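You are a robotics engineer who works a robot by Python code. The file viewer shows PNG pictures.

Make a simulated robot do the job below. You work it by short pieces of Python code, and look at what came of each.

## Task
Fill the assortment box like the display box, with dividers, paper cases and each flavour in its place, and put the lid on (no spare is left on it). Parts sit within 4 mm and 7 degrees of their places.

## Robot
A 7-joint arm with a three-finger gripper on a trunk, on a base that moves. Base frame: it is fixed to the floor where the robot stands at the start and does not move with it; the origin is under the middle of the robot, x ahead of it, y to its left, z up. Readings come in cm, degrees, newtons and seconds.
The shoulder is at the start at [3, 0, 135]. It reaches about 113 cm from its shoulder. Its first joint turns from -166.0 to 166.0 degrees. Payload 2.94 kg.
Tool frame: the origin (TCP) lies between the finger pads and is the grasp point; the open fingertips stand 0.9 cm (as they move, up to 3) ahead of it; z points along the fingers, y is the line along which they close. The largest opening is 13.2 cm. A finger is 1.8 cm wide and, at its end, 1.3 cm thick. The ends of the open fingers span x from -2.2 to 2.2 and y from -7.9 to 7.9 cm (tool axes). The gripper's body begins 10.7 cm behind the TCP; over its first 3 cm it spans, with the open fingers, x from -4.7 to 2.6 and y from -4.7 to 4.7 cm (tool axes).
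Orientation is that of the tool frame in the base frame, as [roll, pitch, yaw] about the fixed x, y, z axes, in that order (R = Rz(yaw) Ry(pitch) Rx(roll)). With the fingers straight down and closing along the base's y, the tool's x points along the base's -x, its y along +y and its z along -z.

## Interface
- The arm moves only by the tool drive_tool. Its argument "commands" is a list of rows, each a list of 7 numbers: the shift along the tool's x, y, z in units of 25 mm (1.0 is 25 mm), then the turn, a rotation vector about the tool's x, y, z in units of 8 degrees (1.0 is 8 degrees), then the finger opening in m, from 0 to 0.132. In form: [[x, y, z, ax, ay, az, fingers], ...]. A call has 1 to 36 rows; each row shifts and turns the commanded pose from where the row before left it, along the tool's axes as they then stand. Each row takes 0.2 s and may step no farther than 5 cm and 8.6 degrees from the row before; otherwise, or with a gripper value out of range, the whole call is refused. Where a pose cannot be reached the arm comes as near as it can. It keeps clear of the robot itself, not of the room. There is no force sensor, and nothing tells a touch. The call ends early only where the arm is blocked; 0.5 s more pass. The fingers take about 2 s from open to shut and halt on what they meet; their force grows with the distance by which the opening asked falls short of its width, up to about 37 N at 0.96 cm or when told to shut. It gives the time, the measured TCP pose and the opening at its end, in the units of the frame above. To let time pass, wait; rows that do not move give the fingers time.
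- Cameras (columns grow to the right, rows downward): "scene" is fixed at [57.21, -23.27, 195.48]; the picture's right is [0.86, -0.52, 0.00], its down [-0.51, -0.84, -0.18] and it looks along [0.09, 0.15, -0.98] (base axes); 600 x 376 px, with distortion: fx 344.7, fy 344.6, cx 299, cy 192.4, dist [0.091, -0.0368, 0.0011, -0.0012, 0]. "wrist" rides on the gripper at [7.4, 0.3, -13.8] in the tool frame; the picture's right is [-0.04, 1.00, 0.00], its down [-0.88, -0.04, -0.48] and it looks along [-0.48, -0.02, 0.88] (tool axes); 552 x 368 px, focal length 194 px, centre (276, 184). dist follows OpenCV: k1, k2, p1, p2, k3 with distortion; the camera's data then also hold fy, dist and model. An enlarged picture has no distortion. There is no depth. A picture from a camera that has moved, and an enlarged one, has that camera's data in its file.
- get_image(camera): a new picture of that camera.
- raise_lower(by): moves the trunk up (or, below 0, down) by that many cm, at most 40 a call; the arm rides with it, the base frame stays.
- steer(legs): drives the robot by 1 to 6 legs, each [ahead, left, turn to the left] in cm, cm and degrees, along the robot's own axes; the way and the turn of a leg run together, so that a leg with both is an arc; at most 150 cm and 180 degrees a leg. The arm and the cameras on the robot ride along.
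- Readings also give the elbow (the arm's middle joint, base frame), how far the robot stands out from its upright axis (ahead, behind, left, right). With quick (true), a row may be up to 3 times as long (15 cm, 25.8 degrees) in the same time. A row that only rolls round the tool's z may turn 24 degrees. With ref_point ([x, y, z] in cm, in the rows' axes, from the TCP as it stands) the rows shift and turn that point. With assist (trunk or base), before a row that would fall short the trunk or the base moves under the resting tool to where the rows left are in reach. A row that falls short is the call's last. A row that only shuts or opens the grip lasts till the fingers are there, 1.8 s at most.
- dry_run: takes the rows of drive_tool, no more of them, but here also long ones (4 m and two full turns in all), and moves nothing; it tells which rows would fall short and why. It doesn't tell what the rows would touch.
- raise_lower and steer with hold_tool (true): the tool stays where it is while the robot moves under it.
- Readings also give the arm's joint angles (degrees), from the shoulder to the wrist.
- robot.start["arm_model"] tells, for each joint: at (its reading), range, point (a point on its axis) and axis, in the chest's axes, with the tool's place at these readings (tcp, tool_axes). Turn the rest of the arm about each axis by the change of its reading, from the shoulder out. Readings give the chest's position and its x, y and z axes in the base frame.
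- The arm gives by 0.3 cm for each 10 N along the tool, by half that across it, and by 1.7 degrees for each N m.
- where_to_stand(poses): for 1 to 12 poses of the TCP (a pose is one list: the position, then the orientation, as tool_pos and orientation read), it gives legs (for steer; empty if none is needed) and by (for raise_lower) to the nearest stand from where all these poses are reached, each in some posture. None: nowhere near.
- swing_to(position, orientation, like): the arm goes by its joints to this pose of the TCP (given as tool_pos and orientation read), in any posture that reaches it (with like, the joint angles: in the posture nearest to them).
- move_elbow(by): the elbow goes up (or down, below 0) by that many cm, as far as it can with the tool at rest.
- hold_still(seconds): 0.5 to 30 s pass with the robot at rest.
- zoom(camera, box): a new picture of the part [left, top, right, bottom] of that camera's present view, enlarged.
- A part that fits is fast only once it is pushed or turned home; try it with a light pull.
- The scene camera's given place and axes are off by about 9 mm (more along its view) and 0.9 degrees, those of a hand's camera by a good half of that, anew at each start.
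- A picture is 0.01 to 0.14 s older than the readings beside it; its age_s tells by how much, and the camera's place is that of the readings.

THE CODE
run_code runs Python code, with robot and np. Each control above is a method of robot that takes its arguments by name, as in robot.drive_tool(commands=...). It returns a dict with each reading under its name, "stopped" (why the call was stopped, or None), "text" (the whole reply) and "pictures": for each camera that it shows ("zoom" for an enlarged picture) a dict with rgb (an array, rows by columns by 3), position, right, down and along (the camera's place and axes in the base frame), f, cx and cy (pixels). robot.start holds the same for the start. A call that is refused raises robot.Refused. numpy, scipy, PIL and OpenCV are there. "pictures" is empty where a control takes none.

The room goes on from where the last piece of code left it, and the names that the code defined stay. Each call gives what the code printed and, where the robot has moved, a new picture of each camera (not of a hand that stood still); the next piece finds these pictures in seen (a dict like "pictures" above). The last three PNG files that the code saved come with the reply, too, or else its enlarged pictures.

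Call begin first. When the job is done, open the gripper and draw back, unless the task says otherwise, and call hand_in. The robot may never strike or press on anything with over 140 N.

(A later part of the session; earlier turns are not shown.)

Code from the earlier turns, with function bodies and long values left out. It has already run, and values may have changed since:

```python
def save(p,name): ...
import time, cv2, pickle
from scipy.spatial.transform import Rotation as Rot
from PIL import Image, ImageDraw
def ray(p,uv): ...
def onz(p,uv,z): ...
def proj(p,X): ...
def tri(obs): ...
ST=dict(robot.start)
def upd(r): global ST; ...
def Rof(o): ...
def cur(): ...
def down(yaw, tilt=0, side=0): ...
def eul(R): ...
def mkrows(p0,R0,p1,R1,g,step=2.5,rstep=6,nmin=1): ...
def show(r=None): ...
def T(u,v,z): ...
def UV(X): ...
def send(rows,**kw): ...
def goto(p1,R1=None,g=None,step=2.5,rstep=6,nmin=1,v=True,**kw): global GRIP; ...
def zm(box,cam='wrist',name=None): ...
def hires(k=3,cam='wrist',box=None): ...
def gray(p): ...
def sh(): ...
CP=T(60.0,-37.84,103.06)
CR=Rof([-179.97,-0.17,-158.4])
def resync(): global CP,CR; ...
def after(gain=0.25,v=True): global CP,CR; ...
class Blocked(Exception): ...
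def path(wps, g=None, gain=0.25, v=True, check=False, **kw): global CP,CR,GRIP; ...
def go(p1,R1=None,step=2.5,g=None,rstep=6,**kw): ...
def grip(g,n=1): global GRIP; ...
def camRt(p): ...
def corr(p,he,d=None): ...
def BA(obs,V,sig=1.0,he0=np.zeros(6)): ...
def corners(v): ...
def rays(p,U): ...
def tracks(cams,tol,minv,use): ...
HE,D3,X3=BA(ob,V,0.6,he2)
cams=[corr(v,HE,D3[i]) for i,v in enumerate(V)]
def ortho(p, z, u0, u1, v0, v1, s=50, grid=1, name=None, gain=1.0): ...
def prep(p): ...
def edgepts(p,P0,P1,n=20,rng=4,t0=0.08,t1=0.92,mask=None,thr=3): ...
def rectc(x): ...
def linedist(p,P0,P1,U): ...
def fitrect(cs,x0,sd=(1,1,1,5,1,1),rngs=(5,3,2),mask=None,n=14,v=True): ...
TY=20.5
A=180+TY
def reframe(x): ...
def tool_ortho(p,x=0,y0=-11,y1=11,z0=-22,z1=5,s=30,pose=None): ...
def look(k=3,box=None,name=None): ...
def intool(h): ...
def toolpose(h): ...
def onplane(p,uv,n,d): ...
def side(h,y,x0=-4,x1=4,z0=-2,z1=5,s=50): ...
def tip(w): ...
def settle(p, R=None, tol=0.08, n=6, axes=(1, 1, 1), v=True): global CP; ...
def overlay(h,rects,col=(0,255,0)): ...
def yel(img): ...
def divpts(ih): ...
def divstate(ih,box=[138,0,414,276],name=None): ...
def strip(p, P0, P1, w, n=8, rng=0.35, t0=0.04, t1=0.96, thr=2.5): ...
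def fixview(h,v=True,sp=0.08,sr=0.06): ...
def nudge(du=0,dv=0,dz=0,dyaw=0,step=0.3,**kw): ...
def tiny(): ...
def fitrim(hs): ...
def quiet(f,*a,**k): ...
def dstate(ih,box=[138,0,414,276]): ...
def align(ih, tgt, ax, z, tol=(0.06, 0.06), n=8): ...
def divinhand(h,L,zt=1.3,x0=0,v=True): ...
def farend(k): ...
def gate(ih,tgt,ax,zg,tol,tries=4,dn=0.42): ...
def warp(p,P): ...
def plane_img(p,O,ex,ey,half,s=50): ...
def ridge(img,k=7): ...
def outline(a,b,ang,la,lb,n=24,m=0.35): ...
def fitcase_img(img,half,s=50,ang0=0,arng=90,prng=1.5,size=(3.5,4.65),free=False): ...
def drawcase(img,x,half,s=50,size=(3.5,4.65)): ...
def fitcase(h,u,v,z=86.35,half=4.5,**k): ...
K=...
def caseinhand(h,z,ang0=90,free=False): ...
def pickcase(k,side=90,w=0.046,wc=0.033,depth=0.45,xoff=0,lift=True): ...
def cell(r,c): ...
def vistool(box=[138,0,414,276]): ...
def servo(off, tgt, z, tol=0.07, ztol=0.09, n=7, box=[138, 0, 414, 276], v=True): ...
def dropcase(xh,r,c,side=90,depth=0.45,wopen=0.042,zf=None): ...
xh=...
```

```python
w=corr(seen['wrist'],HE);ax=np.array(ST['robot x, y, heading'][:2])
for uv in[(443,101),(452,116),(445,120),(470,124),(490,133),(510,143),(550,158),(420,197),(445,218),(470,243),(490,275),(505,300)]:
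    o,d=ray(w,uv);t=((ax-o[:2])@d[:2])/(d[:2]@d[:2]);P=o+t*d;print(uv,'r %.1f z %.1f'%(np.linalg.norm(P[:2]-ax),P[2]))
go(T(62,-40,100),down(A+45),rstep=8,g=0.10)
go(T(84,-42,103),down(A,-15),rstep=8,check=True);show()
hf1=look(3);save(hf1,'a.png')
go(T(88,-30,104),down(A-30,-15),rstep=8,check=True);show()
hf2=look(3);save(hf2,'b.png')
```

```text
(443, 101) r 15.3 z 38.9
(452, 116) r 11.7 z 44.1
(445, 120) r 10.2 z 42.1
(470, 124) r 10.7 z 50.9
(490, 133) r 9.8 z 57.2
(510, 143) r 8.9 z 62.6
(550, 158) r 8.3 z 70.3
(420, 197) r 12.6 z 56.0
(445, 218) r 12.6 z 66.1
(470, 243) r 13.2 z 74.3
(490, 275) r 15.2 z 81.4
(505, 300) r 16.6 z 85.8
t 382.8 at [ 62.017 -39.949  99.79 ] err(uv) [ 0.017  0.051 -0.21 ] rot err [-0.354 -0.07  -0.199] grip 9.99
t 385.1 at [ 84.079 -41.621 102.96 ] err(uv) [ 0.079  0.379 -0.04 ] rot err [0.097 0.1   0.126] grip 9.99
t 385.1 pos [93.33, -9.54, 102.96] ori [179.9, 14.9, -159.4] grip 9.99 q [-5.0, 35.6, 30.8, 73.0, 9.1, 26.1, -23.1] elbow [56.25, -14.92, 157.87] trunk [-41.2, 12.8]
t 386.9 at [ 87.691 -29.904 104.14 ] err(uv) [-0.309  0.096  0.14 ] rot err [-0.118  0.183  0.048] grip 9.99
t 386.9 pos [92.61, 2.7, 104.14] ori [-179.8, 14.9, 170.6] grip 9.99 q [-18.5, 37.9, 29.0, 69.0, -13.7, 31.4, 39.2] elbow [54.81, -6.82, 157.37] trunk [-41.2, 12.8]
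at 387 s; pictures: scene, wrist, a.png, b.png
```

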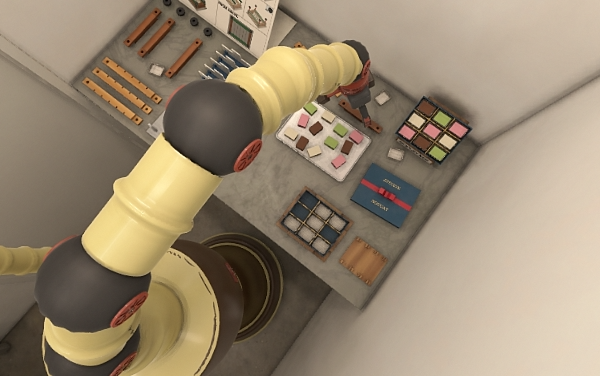

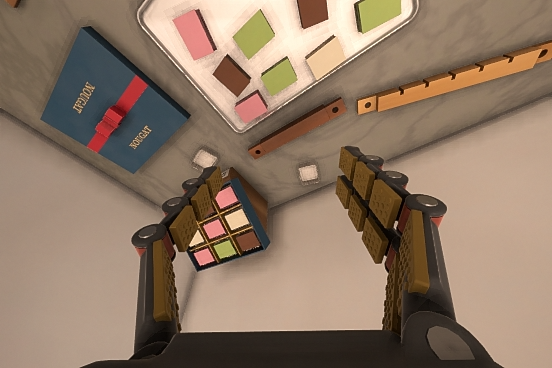

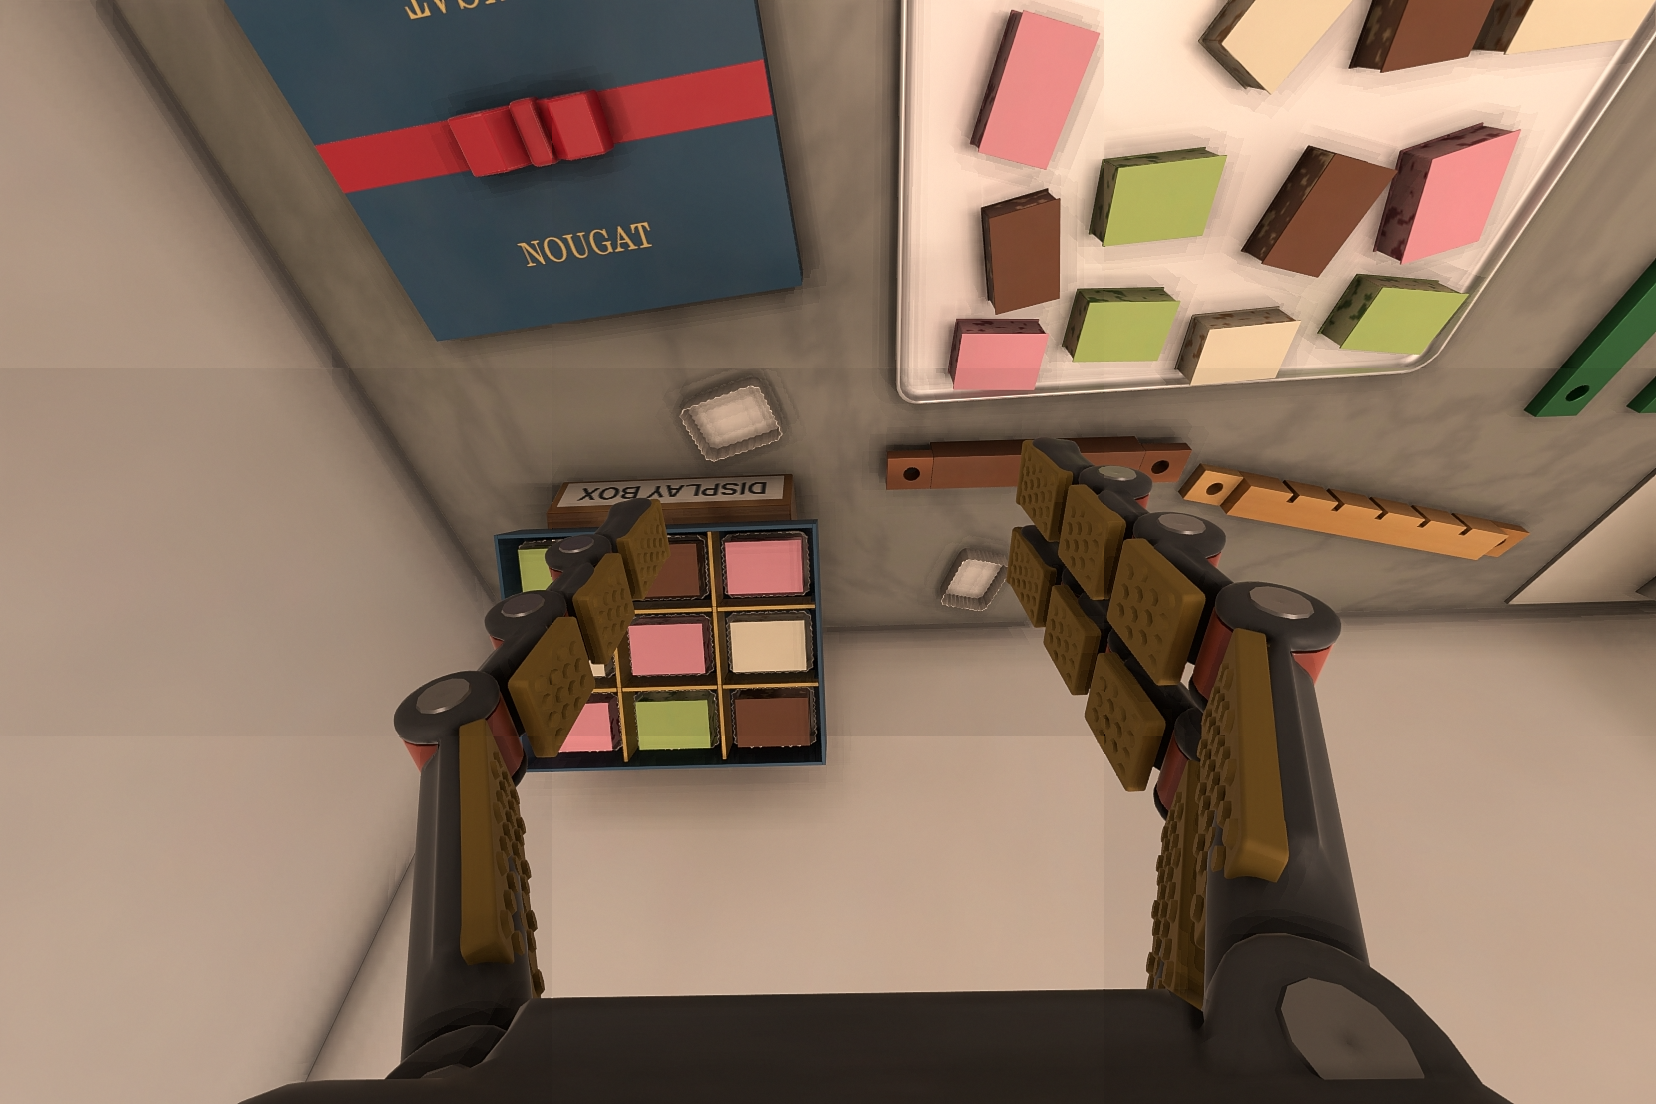

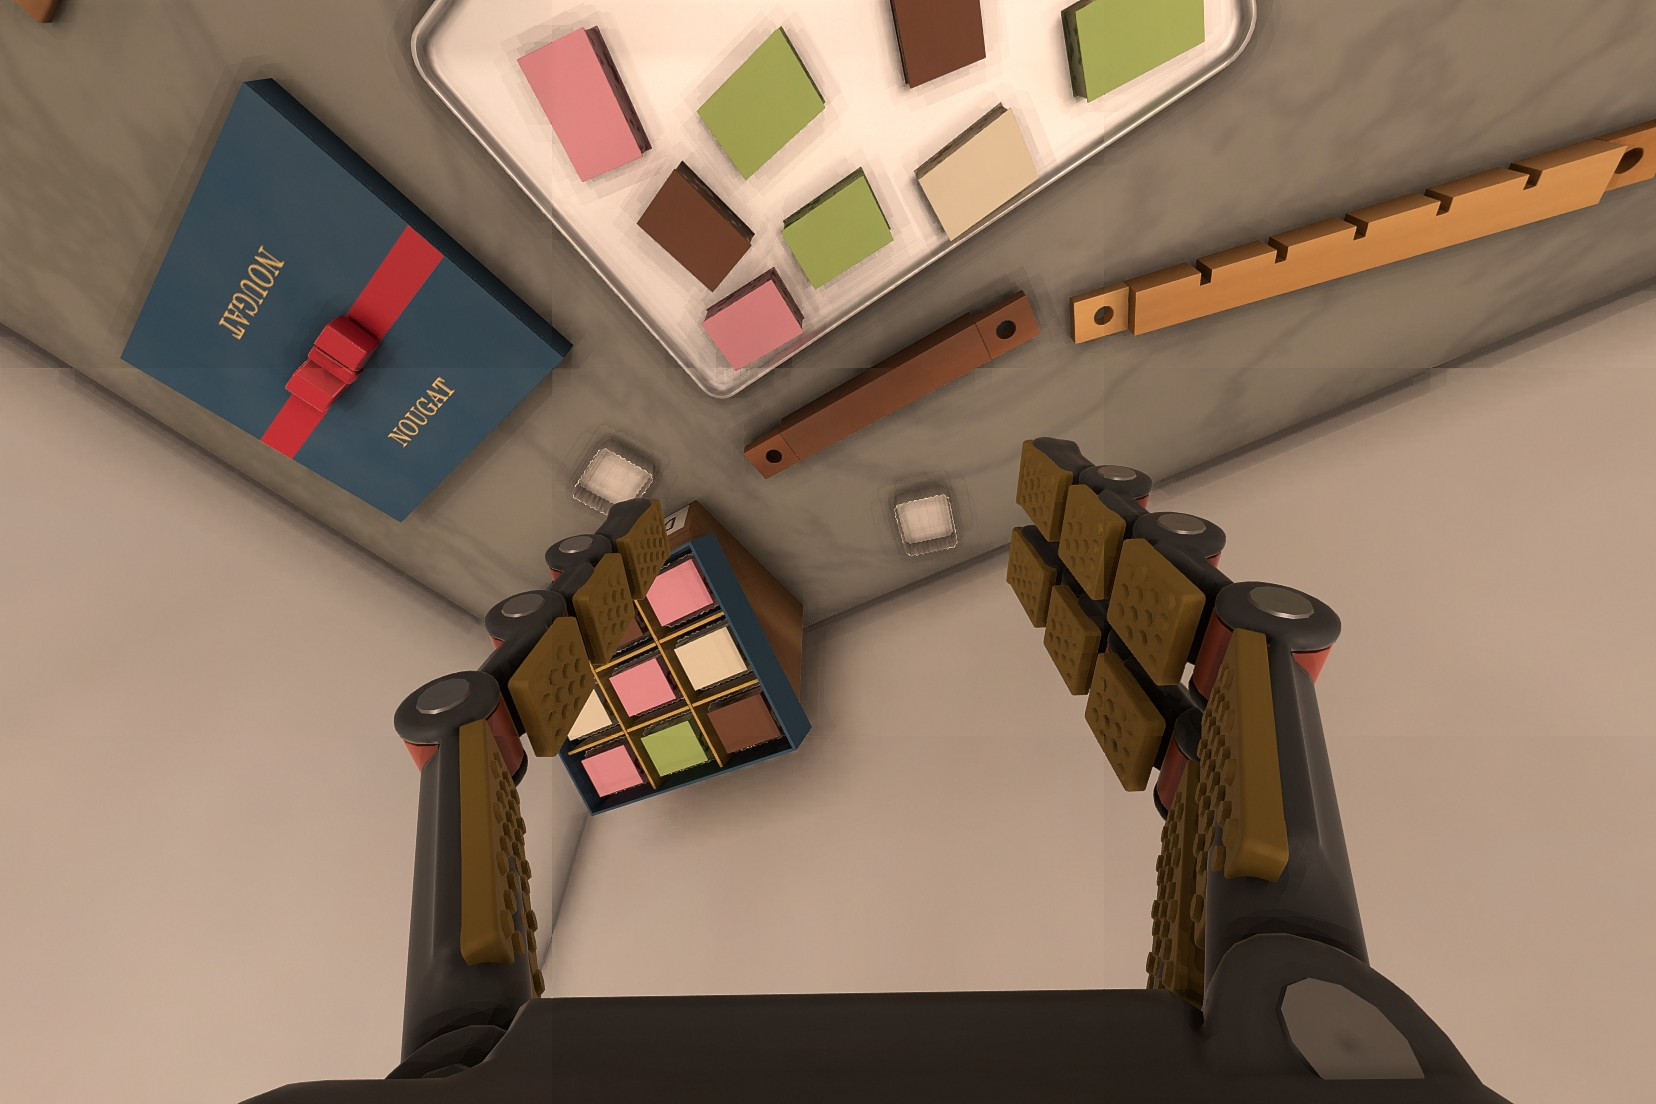

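```python
for n,uv1,uv2 in[('disp near-left top',(817,526),(692,541)),('disp far-left top',(826,764),(797,749)),('stand near-left bottom',(792,475),(696,501))]:
    X_,r_=tri([(hf1,uv1),(hf2,uv2)]);print(n,UV(X_),r_)
print('far right',UV(tri([(cams[9],(544,879)),(hf2,(592,815))])[0]))
print('label top L',UV(tri([(cams[9],(741,684)),(hf1,(794,500))])[0]))
print('back edge',UV(onz(hf1,(900,628),85.15)),UV(onz(hf2,(900,592),85.15)),UV(onz(hf2,(1400,388),85.15)))
for k,uv,hs in[(7,(731,422),[hf1,hf2,cams[1],cams[7]]),(8,(926,523),[hf2,hf1,cams[1],cams[13]])]:
    c=UV(onz(hs[0],uv,86.35))
    for h in hs: print(k,fitcase(h,c[0],c[1],prng=1)[:2])
    K[k]=tuple(fitcase(hs[0],c[0],c[1],prng=1)[0])
ortho(hf1,86.35,80,110,-62,-18,30,grid=2,name='a.png');
print(robot.where_to_stand(poses=[list(map(float,T(K[8][0],K[8][1],88.7)))+eul(down(A))])['text'])
```

```text
disp near-left top [ 93.226 -42.794  91.27 ] [0.077, 0.077]
disp far-left top [103.987 -42.801  98.803] [0.103, 0.103]
stand near-left bottom [ 93.989 -44.371  85.769] [0.123, 0.123]
far right [104.3   -59.913  98.635]
label top L [ 94.447 -44.229  87.376]
back edge [109.173 -37.199  85.15 ] [109.476 -37.693  85.15 ] [109.595  -6.168  85.15 ]
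7 (array([ 89.968, -47.286,  18.522]), np.float64(0.11556222289800644))
7 (array([ 90.12, -47.66,  18.23]), np.float64(0.08802726119756699))
7 (array([ 90.028, -47.347,  18.323]), np.float64(0.05211026966571808))
7 (array([ 90.029, -47.362,  18.729]), np.float64(0.10081398487091064))
8 (array([103.53 , -32.774,  73.93 ]), np.float64(0.10591127723455429))
8 (array([103.324, -32.423,  73.573]), np.float64(0.06810436397790909))
8 (array([103.355, -32.522,  73.201]), np.float64(0.04071389511227608))
8 (array([103.36 , -32.519,  74.085]), np.float64(0.04504798725247383))
legs: [[22.5, 7.5, 0.0]]
by: 0.0
at 387 s; pictures: scene, wrist, a.png
```

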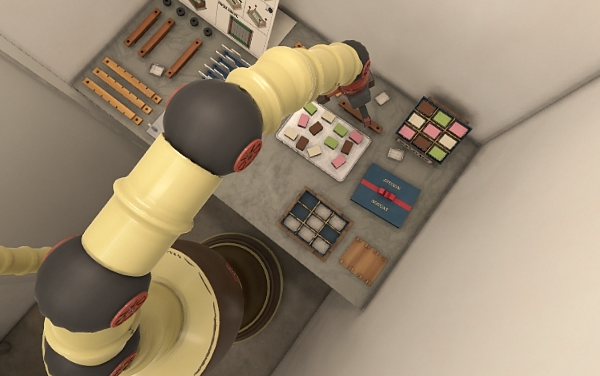

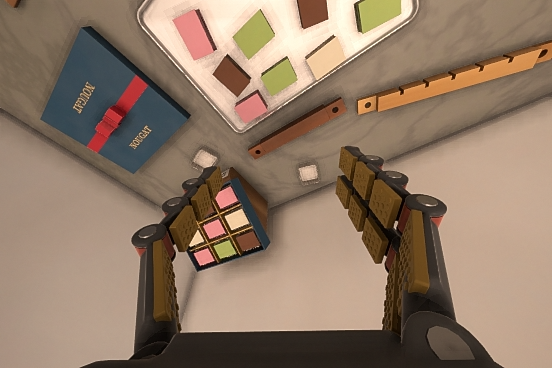

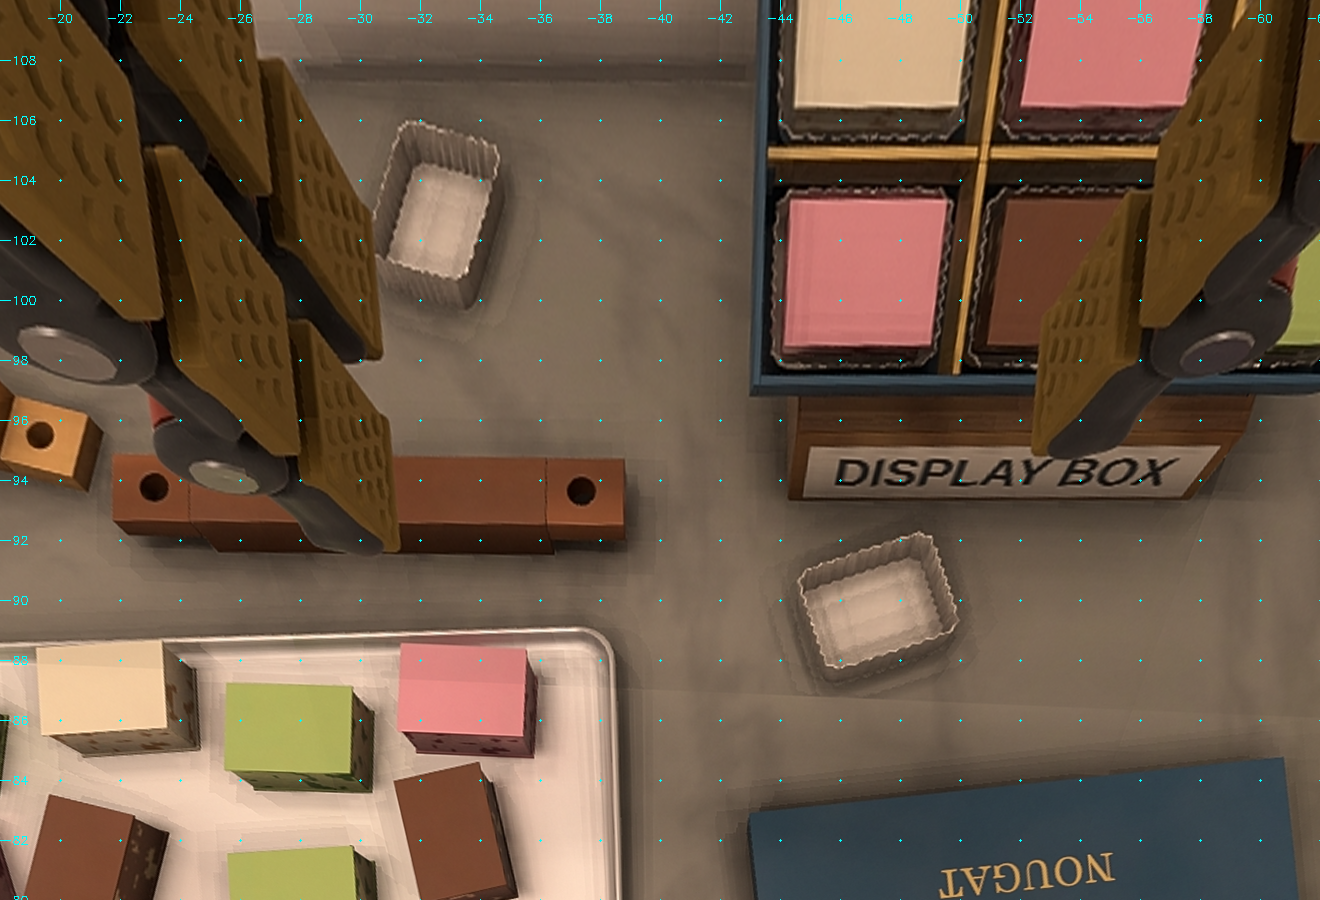

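```python
K[7]=(90.03,-47.35,18.4);K[8]=(103.36,-32.52,73.7)
go(T(66,-30,104),down(A+40),rstep=8,check=True)
go(T(62,-30,104),down(A+135,-30),rstep=8,check=True);show()
hb=look(2);ax=np.array(ST['robot x, y, heading'][:2]);img=hb['rgb'].copy()
for z in(30,60,75,85,95,105,115):
    for r,col in((15,(0,255,0)),(20,(255,255,0))):
        t=np.radians(np.arange(-110,111,5)+TY);P=np.stack([ax[0]+r*np.cos(t),ax[1]+r*np.sin(t),np.full(len(t),z)],1)
        ok=(P-hb['position'])@hb['along']>5
        if ok.sum()>1:
            U=proj(hb,P[ok]);cv2.polylines(img,[np.round(U).astype(np.int32)],False,col,1,cv2.LINE_AA);cv2.putText(img,'%d'%z,tuple(np.round(U[len(U)//2]).astype(int).tolist()),0,0.5,col,1)
Image.fromarray(img).save('a.png')
```

```text
t 389.8 at [ 65.884 -30.206 103.72 ] err(uv) [-0.116 -0.206 -0.28 ] rot err [0.077 0.064 0.   ] grip 9.99
t 393.5 at [ 62.123 -29.985 104.15 ] err(uv) [0.123 0.015 0.15 ] rot err [-0.141 -0.142  0.1  ] grip 9.99
t 393.5 pos [68.69, -6.33, 104.15] ori [180.0, 29.8, -24.4] grip 9.99 q [-5.7, 29.1, 36.0, 81.2, 16.8, 60.7, -161.5] elbow [53.91, -14.4, 160.02] trunk [-41.2, 12.8]
at 394 s; pictures: scene, wrist, a.png
```

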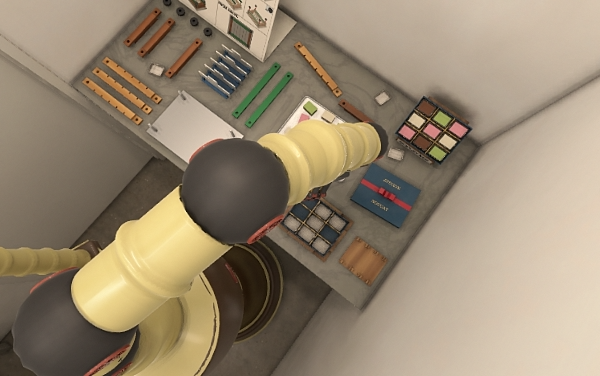

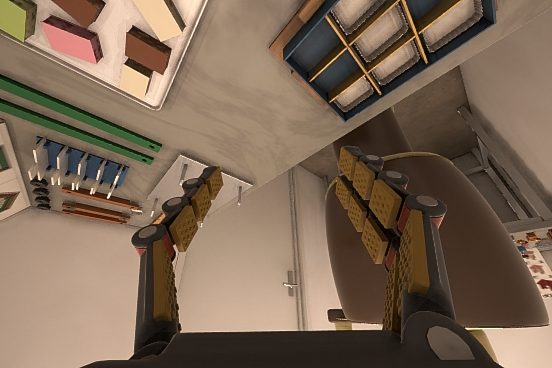

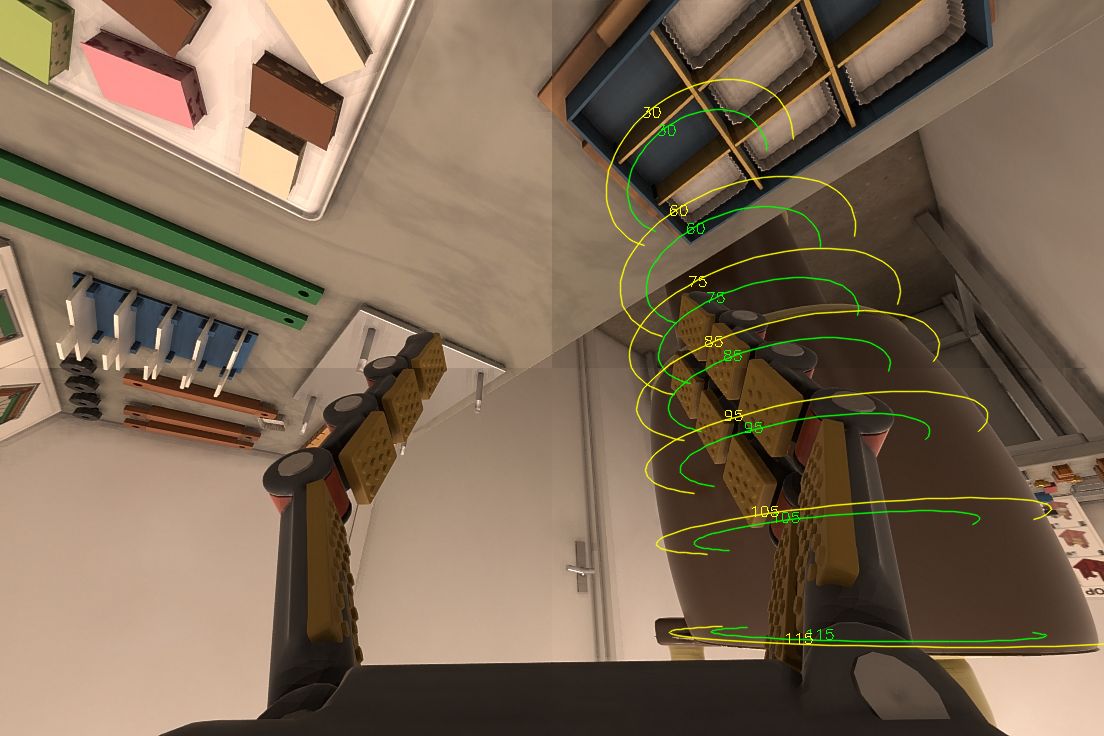

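```python
go(T(64,-30,102),down(A+45),rstep=8,check=True)
go(T(62,-34,102),down(A),rstep=8,check=True)
d=Rot.from_euler('z',-ST['robot x, y, heading'][2],degrees=True).apply(T(8,0,0))
r=upd(robot.steer(legs=[[float(d[0]),float(d[1]),0.0]]));resync();show()
print(UV(CP),UV(np.array(r['robot x, y, heading'])))
go(T(62,-40,97),down(A),check=True,g=0.10)
h0=look(4,box=[138,0,414,184]);print(fitrim([h0]))
for P,R in[(T(90.03,-47.35,88.7),down(A+18.4)),(T(103,-32.5,88.6),down(A-16.3,-10)),(T(51.35,-34.4,91),down(A+90)),(T(64,33.7,88.7),down(A+60))]:
    print(robot.dry_run(commands=mkrows(CP,CR,P,R,0.05,4,8))['text'])
```

```text
t 397.3 at [ 63.994 -29.98  102.12 ] err(uv) [-0.006  0.02   0.12 ] rot err [-0.071 -0.212  0.1  ] grip 9.99
t 399.0 at [ 62.035 -34.105 102.01 ] err(uv) [ 0.035 -0.105  0.01 ] rot err [ 0.   0.1 -0.3] grip 9.99
t 400.4 pos [77.21, -7.56, 102.15] ori [-179.9, -0.1, -159.7] grip 9.99 q [-9.1, 18.3, 38.9, 98.4, 0.1, 24.2, -11.2] elbow [56.39, -11.11, 165.27] trunk [-41.7, 12.3]
[ 69.673 -34.121 102.15 ] [ 18.418 -23.84   -0.2  ]
t 401.9 at [ 62.304 -39.981  96.91 ] err(uv) [ 0.304  0.019 -0.09 ] rot err [ 0.   0.2 -0.2] grip 9.99
[ 55.559 -40.132  88.35    0.113  13.2    16.8  ]
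every row is in reach
every row is in reach
every row is in reach
every row is in reach
at 402 s; pictures: scene, wrist, 1379_zoom.png, 1380_zoom.png, 1381_zoom.png
```

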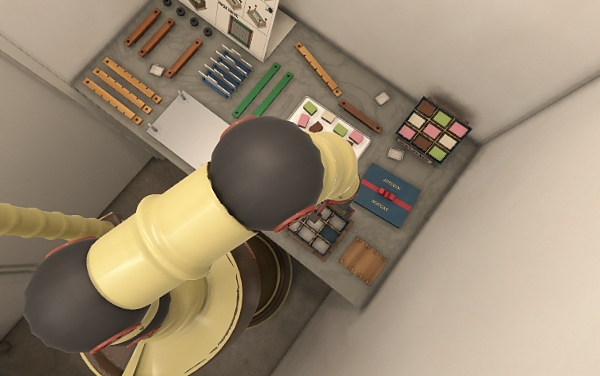

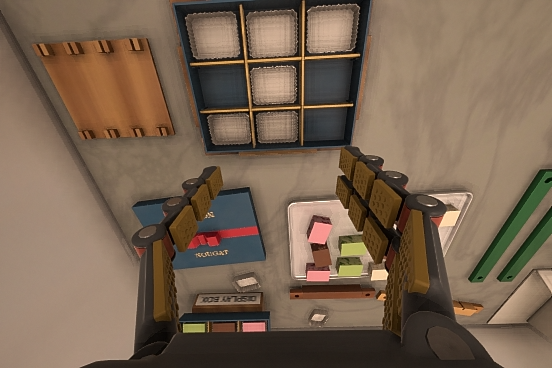

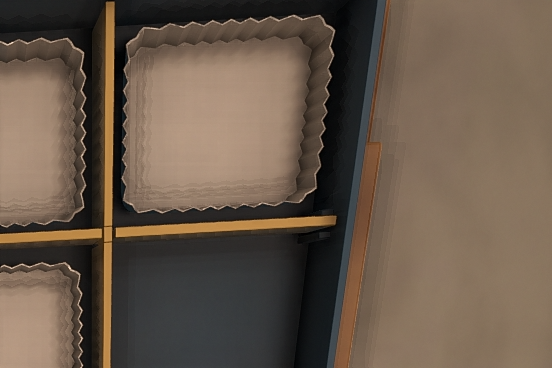

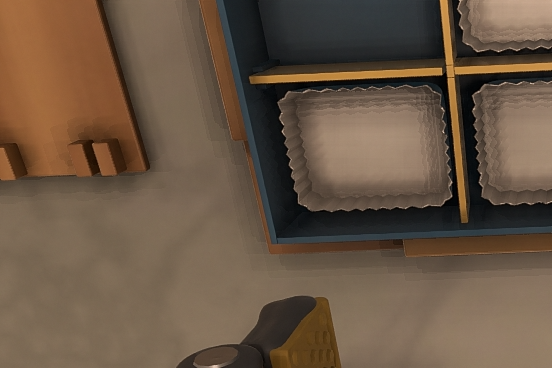

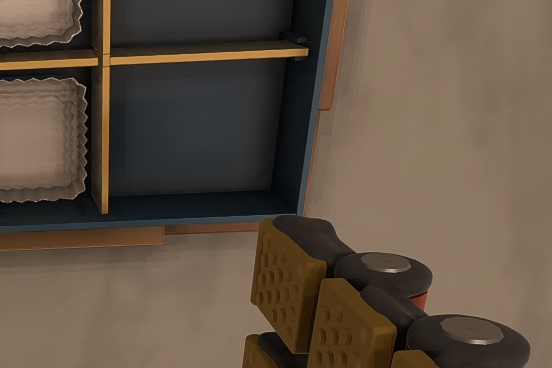

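```python
go(T(86,-46.5,97),down(A+18.4),check=True,g=0.055)
go(T(89.5,-47.4,93.5),step=1.2,check=True)
xh=pickcase(7,side=0,w=0.055,wc=0.045,xoff=-0.3)
```

```text
t 405.0 at [ 86.392 -46.713  96.99 ] err(uv) [ 0.392 -0.213 -0.01 ] rot err [-0.095 -0.032 -0.   ] grip 5.49
t 407.1 at [ 89.641 -47.33   93.55 ] err(uv) [0.141 0.07  0.05 ] rot err [-0.04  -0.119 -0.   ] grip 5.49
 fit [ 89.917 -47.316  18.126] 0.1
settled [ 89.66  -47.423  88.62 ] after 0
 before closing [-0.3   -0.025 -0.001] 0.078
grip 4.64
 width 4.64
 in hand [-0.38   0.025 -0.001] 0.082 width 4.64
at 414 s; pictures: scene, wrist, a.png, b.png
```

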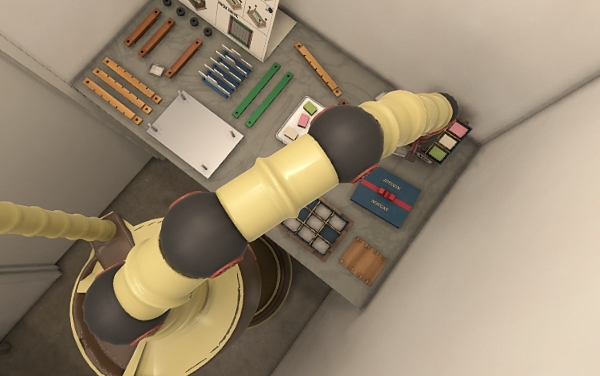

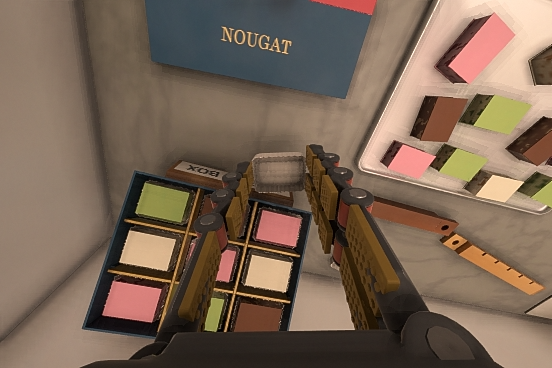

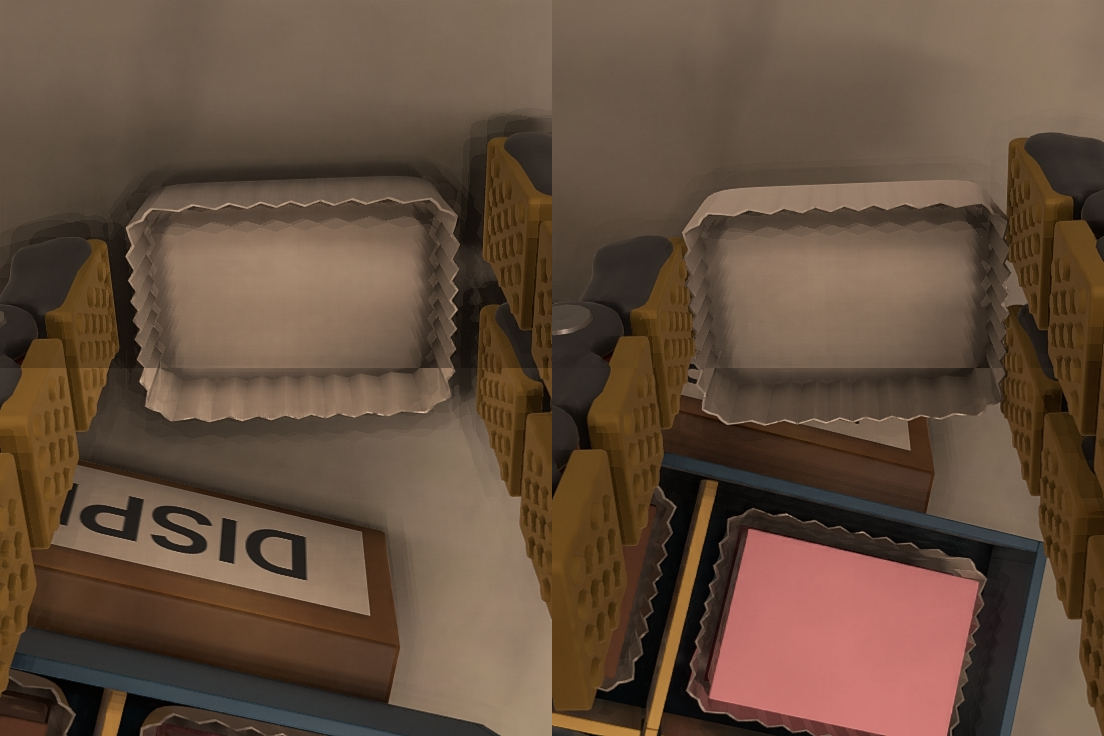

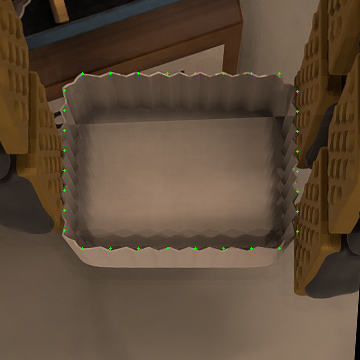

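```python
go(T(84,-45,94),step=1.5,v=False)
dropcase(xh,2,0,side=0,wopen=0.054)
```

```text
e [0.054 0.094 0.061]
  e [0.15  0.089 0.023]
  e [ 0.032 -0.051 -0.146]
  e [-0.05  -0.029 -0.065]
 in hand at release (array([-0.36 ,  0.035,  0.   ]), np.float64(0.11271152645349503))
grip 5.39
 cell 2 0 case off [-0.095 -0.103  0.721] 0.093
at 423 s; pictures: scene, wrist, a.png, b.png
```

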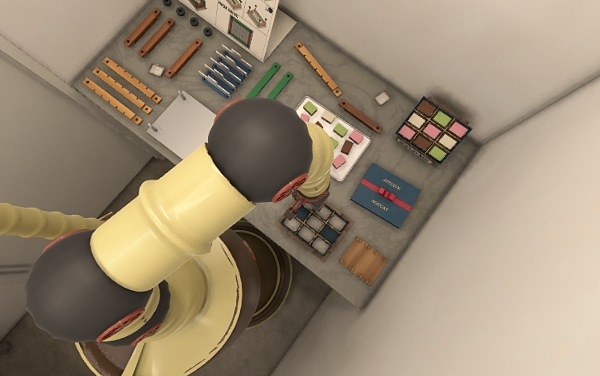

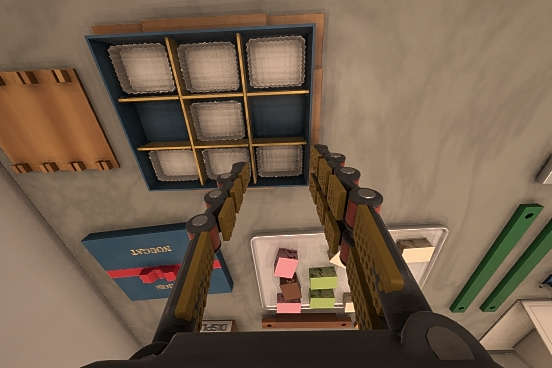

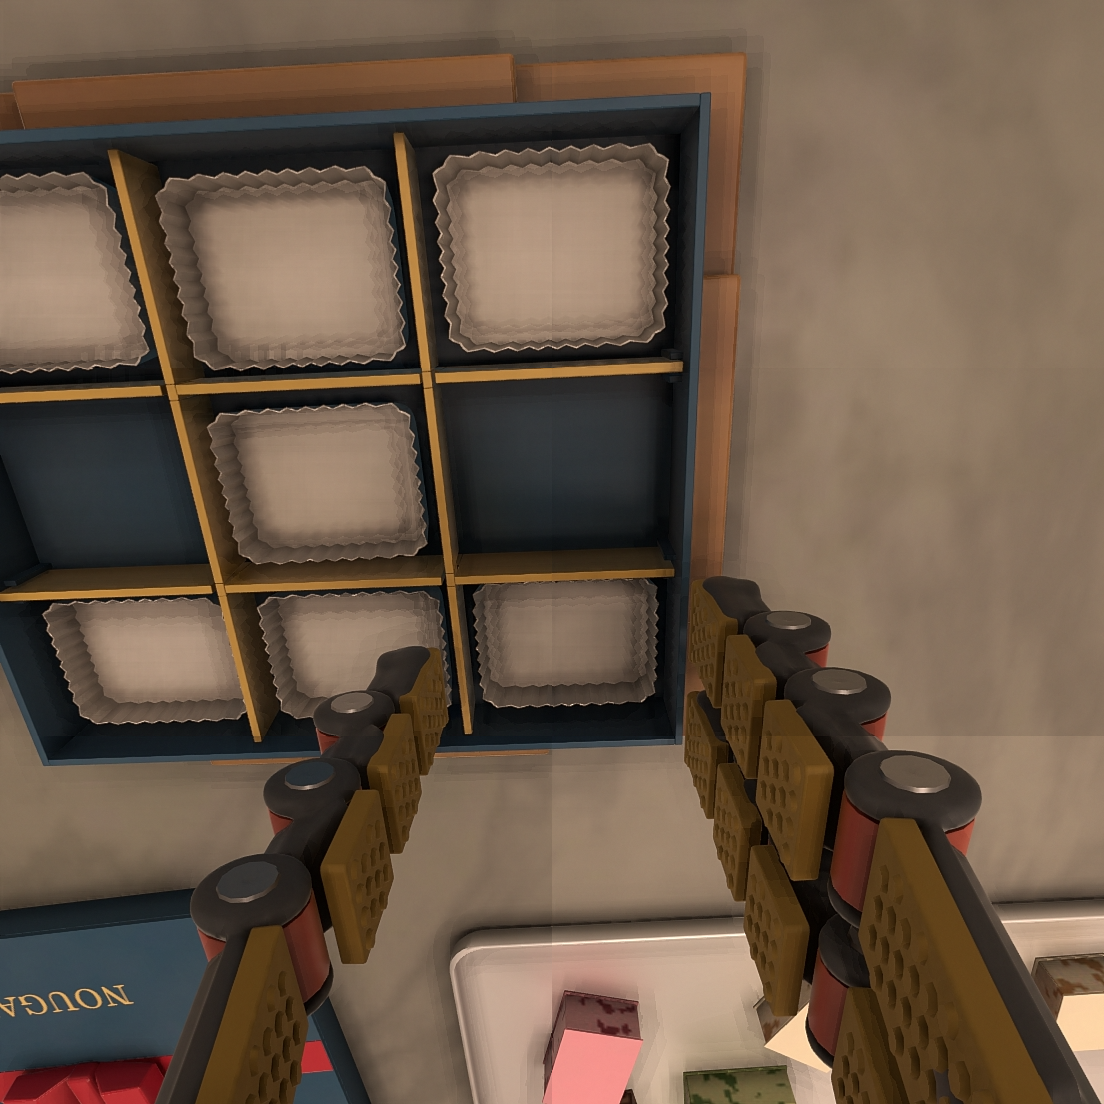

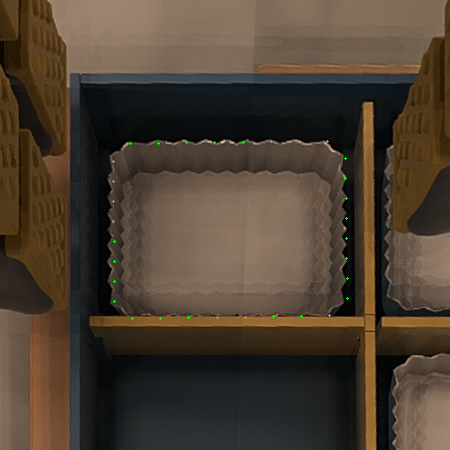

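```python
u,v,a=K[8];R8=down(A+a-90,-10);z8=R8.apply([0,0,1])
go(CP*[1,1,0]+[0,0,96],v=False,g=0.046)
go(T(u,v,85.8)-z8*2.79+T(-4,0,7),R8,check=True)
go(T(u,v,85.8)-z8*2.79+T(0,0,1.8),check=True,step=1.2);show()
h=look(4,box=[138,92,414,276]);x,q,im=fitcase(h,u,v,ang0=a,arng=12,prng=0.9);print(x,q)
save(h,'a.png');Image.fromarray(im).save('b.png')
```

```text
t 428.5 at [ 98.821 -32.229  95.92 ] err(uv) [-0.074  0.155  0.372] rot err [ 0.067 -0.123  0.417] grip 4.61
t 430.4 at [102.997 -32.253  90.37 ] err(uv) [0.102 0.131 0.022] rot err [-0.017  0.031 -0.204] grip 4.61
t 430.4 pos [107.77, 5.86, 90.37] ori [-180.0, 10.0, -175.9] grip 4.61 q [-15.5, 66.0, 20.2, 45.5, -3.1, 38.2, 13.8] elbow [70.13, -3.57, 141.75] trunk [-41.7, 12.3]
[103.279 -32.487  73.92 ] 0.12069044262170792
at 430 s; pictures: scene, wrist, a.png, b.png
```

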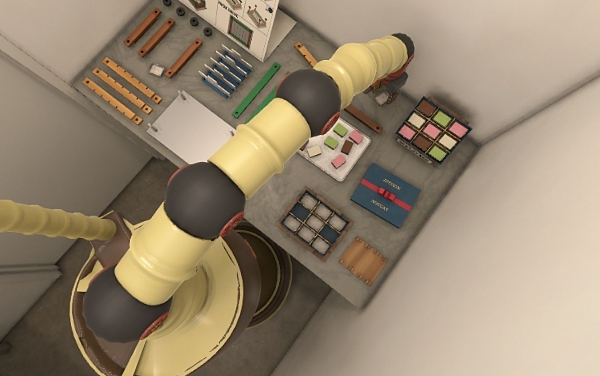

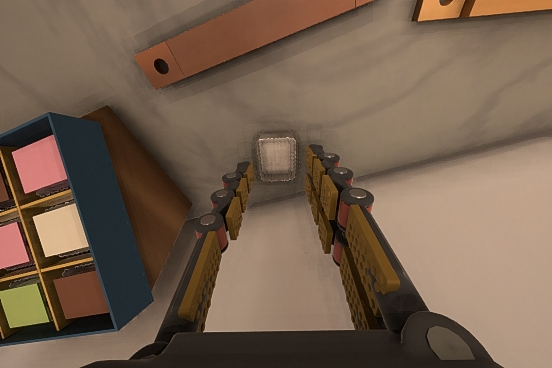

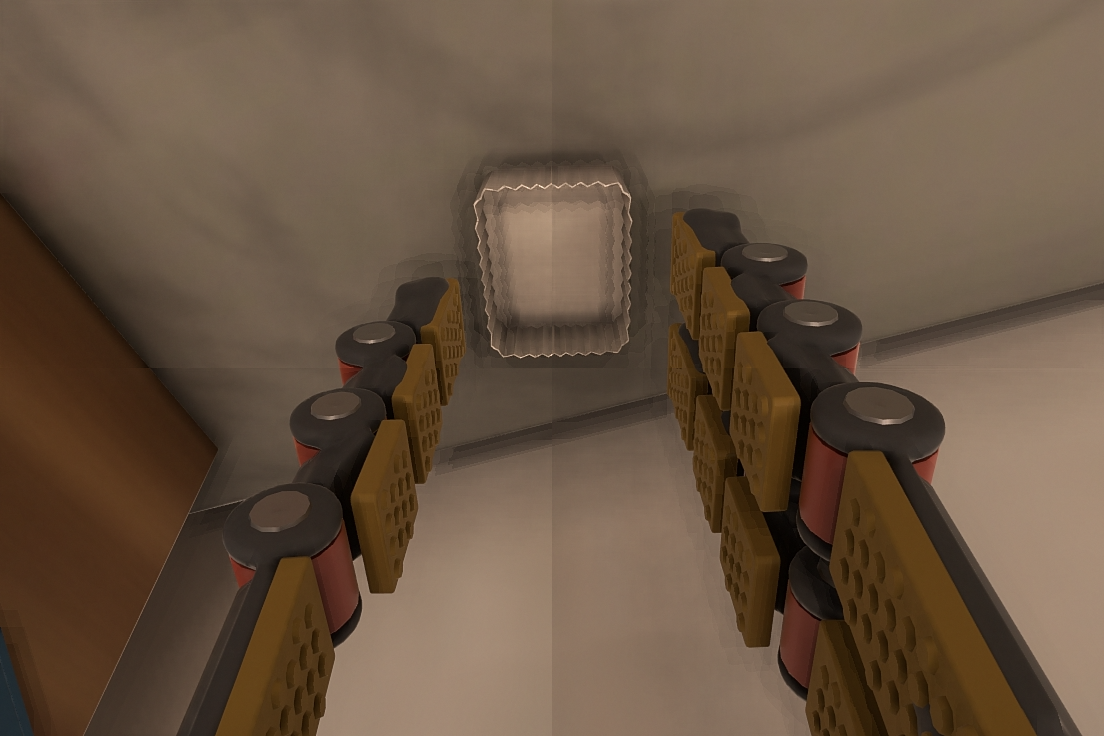

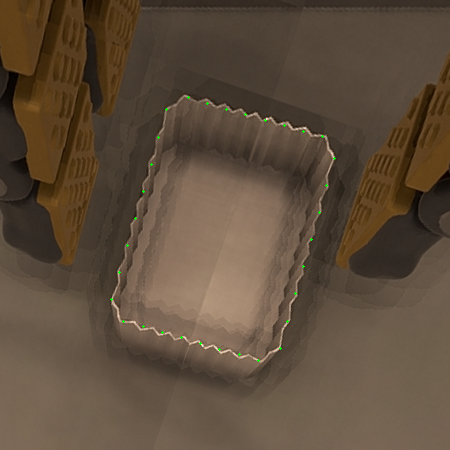

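```python
u,v=103.3,-32.5;P8=T(u,v,85.82)-z8*2.79
go(P8,step=0.5);settle(P8,tol=0.1,n=4)
grip(0.033,3);upd(robot.hold_still(seconds=0.5));print(ST['grip_width'])
go(P8+[0,0,1],step=0.4,v=False);go(P8+T(-2,0,5.5),step=1.2)
save(look(6,box=[230,122,322,245]),'a.png')
if ST['grip_width']>3.36:
    R8b=down(A+20,-10);Pb=T(62,-20,85.82)-R8b.apply([0,0,1])*2.79
    go(Pb+[0,0,5.5],R8b,check=True)
    go(Pb+[0,0,1],step=1.0);go(Pb+[0,0,0.05],step=0.3)
    grip(0.046,3)
    go(Pb+[0,0,3],step=1)
    h=look(4,box=[207,92,345,276]);x,q,im=fitcase(h,62,-20,ang0=110,arng=12,prng=0.9);print(x,q);save(h,'b.png')
    K[8]=(x[0],x[1],x[2]-180)
```

```text
t 431.7 at [102.894 -32.3    88.69 ] err(uv) [0.059 0.064 0.122] rot err [-0.013  0.023 -0.153] grip 4.61
settled [102.823 -32.348  88.51 ] after 3
grip 3.5
3.5
t 438.5 at [100.837 -32.321  93.9  ] err(uv) [ 0.002  0.043 -0.168] rot err [ 0.015  0.084 -0.078] grip 3.5
t 442.5 at [ 61.529 -20.325  94.07 ] err(uv) [-0.016 -0.159  0.002] rot err [0.058 0.128 0.217] grip 3.5
t 444.0 at [ 61.449 -20.252  89.66 ] err(uv) [-0.096 -0.087  0.092] rot err [0.102 0.224 0.18 ] grip 3.5
t 445.3 at [ 61.409 -20.216  88.63 ] err(uv) [-0.136 -0.05   0.012] rot err [0.076 0.168 0.135] grip 3.5
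grip 4.55
t 447.6 at [ 61.516 -20.245  91.58 ] err(uv) [-0.029 -0.08   0.012] rot err [0.092 0.032 0.101] grip 4.55
[ 61.887 -20.06  110.433] 0.12190532684326172
at 448 s; pictures: scene, wrist, a.png, b.png
```

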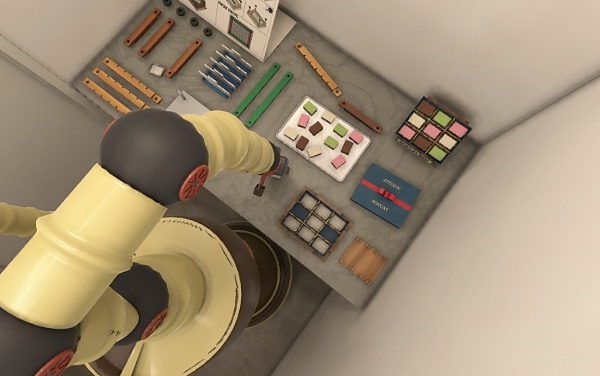

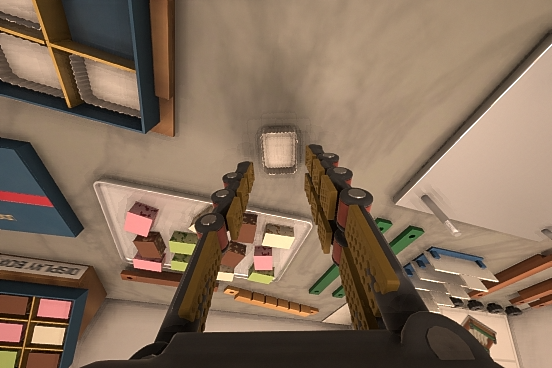

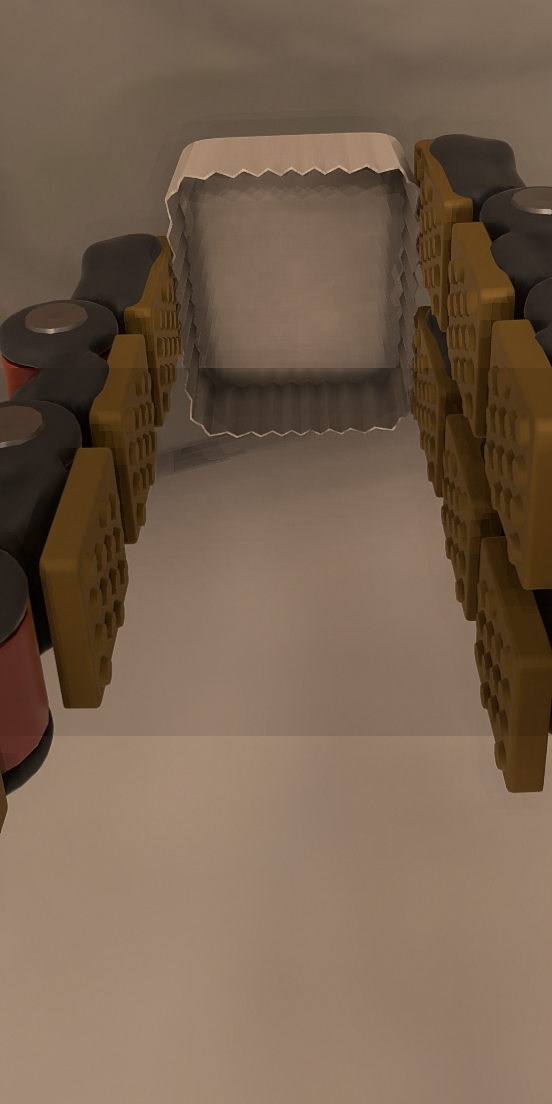

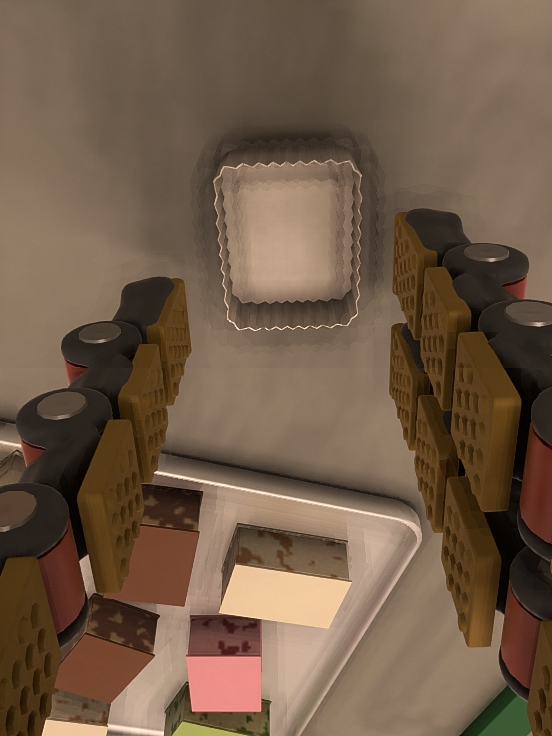

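```python
xh=pickcase(8)
if 3.35<ST['grip_width']<3.7:
    o=dropcase(xh,1,2)
    go(T(56,-40,102),down(A+60),rstep=8,g=0.09)
    go(T(62,10,106),down(A+60),check=True)
    go(T(66,30,103),down(A+45),check=True);show()
    hl=look(3);save(hl,'c.png')
```

```text
fit [ 61.942 -20.1   -69.569] 0.127
settled [ 61.93 -20.08  88.68] after 0
 before closing [ 0.015  0.06  90.001] 0.12
grip 3.44
 width 3.44
 in hand [ 0.042  0.031 90.31 ] 0.091 width 3.44
  e [0.104 0.029 0.041]
  e [ 0.232 -0.039 -0.149]
  e [0.022 0.017 0.011]
 in hand at release (array([ 0.055, -0.009, 90.437]), np.float64(0.11982668191194534))
grip 4.23
 cell 1 2 case off [ 0.06  -0.026  1.277] 0.112
t 468.1 at [ 56.012 -39.935 101.86 ] err(uv) [ 0.012  0.065 -0.14 ] rot err [-0.137 -0.037  0.   ] grip 8.96
t 472.8 at [ 62.094   9.741 105.84 ] err(uv) [ 0.094 -0.259 -0.16 ] rot err [-0.  -0.   0.2] grip 8.96
t 475.1 at [ 66.235  29.983 102.95 ] err(uv) [ 0.235 -0.017 -0.05 ] rot err [-0.424  0.141  0.101] grip 8.96
t 475.1 pos [51.54, 51.28, 102.95] ori [-179.8, -0.4, -114.4] grip 8.96 q [-71.0, 45.1, 18.1, 72.0, -0.2, 44.8, 5.7] elbow [40.61, 20.02, 156.67] trunk [-41.0, 13.0]
at 475 s; pictures: scene, wrist, a.png, b.png, c.png
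```

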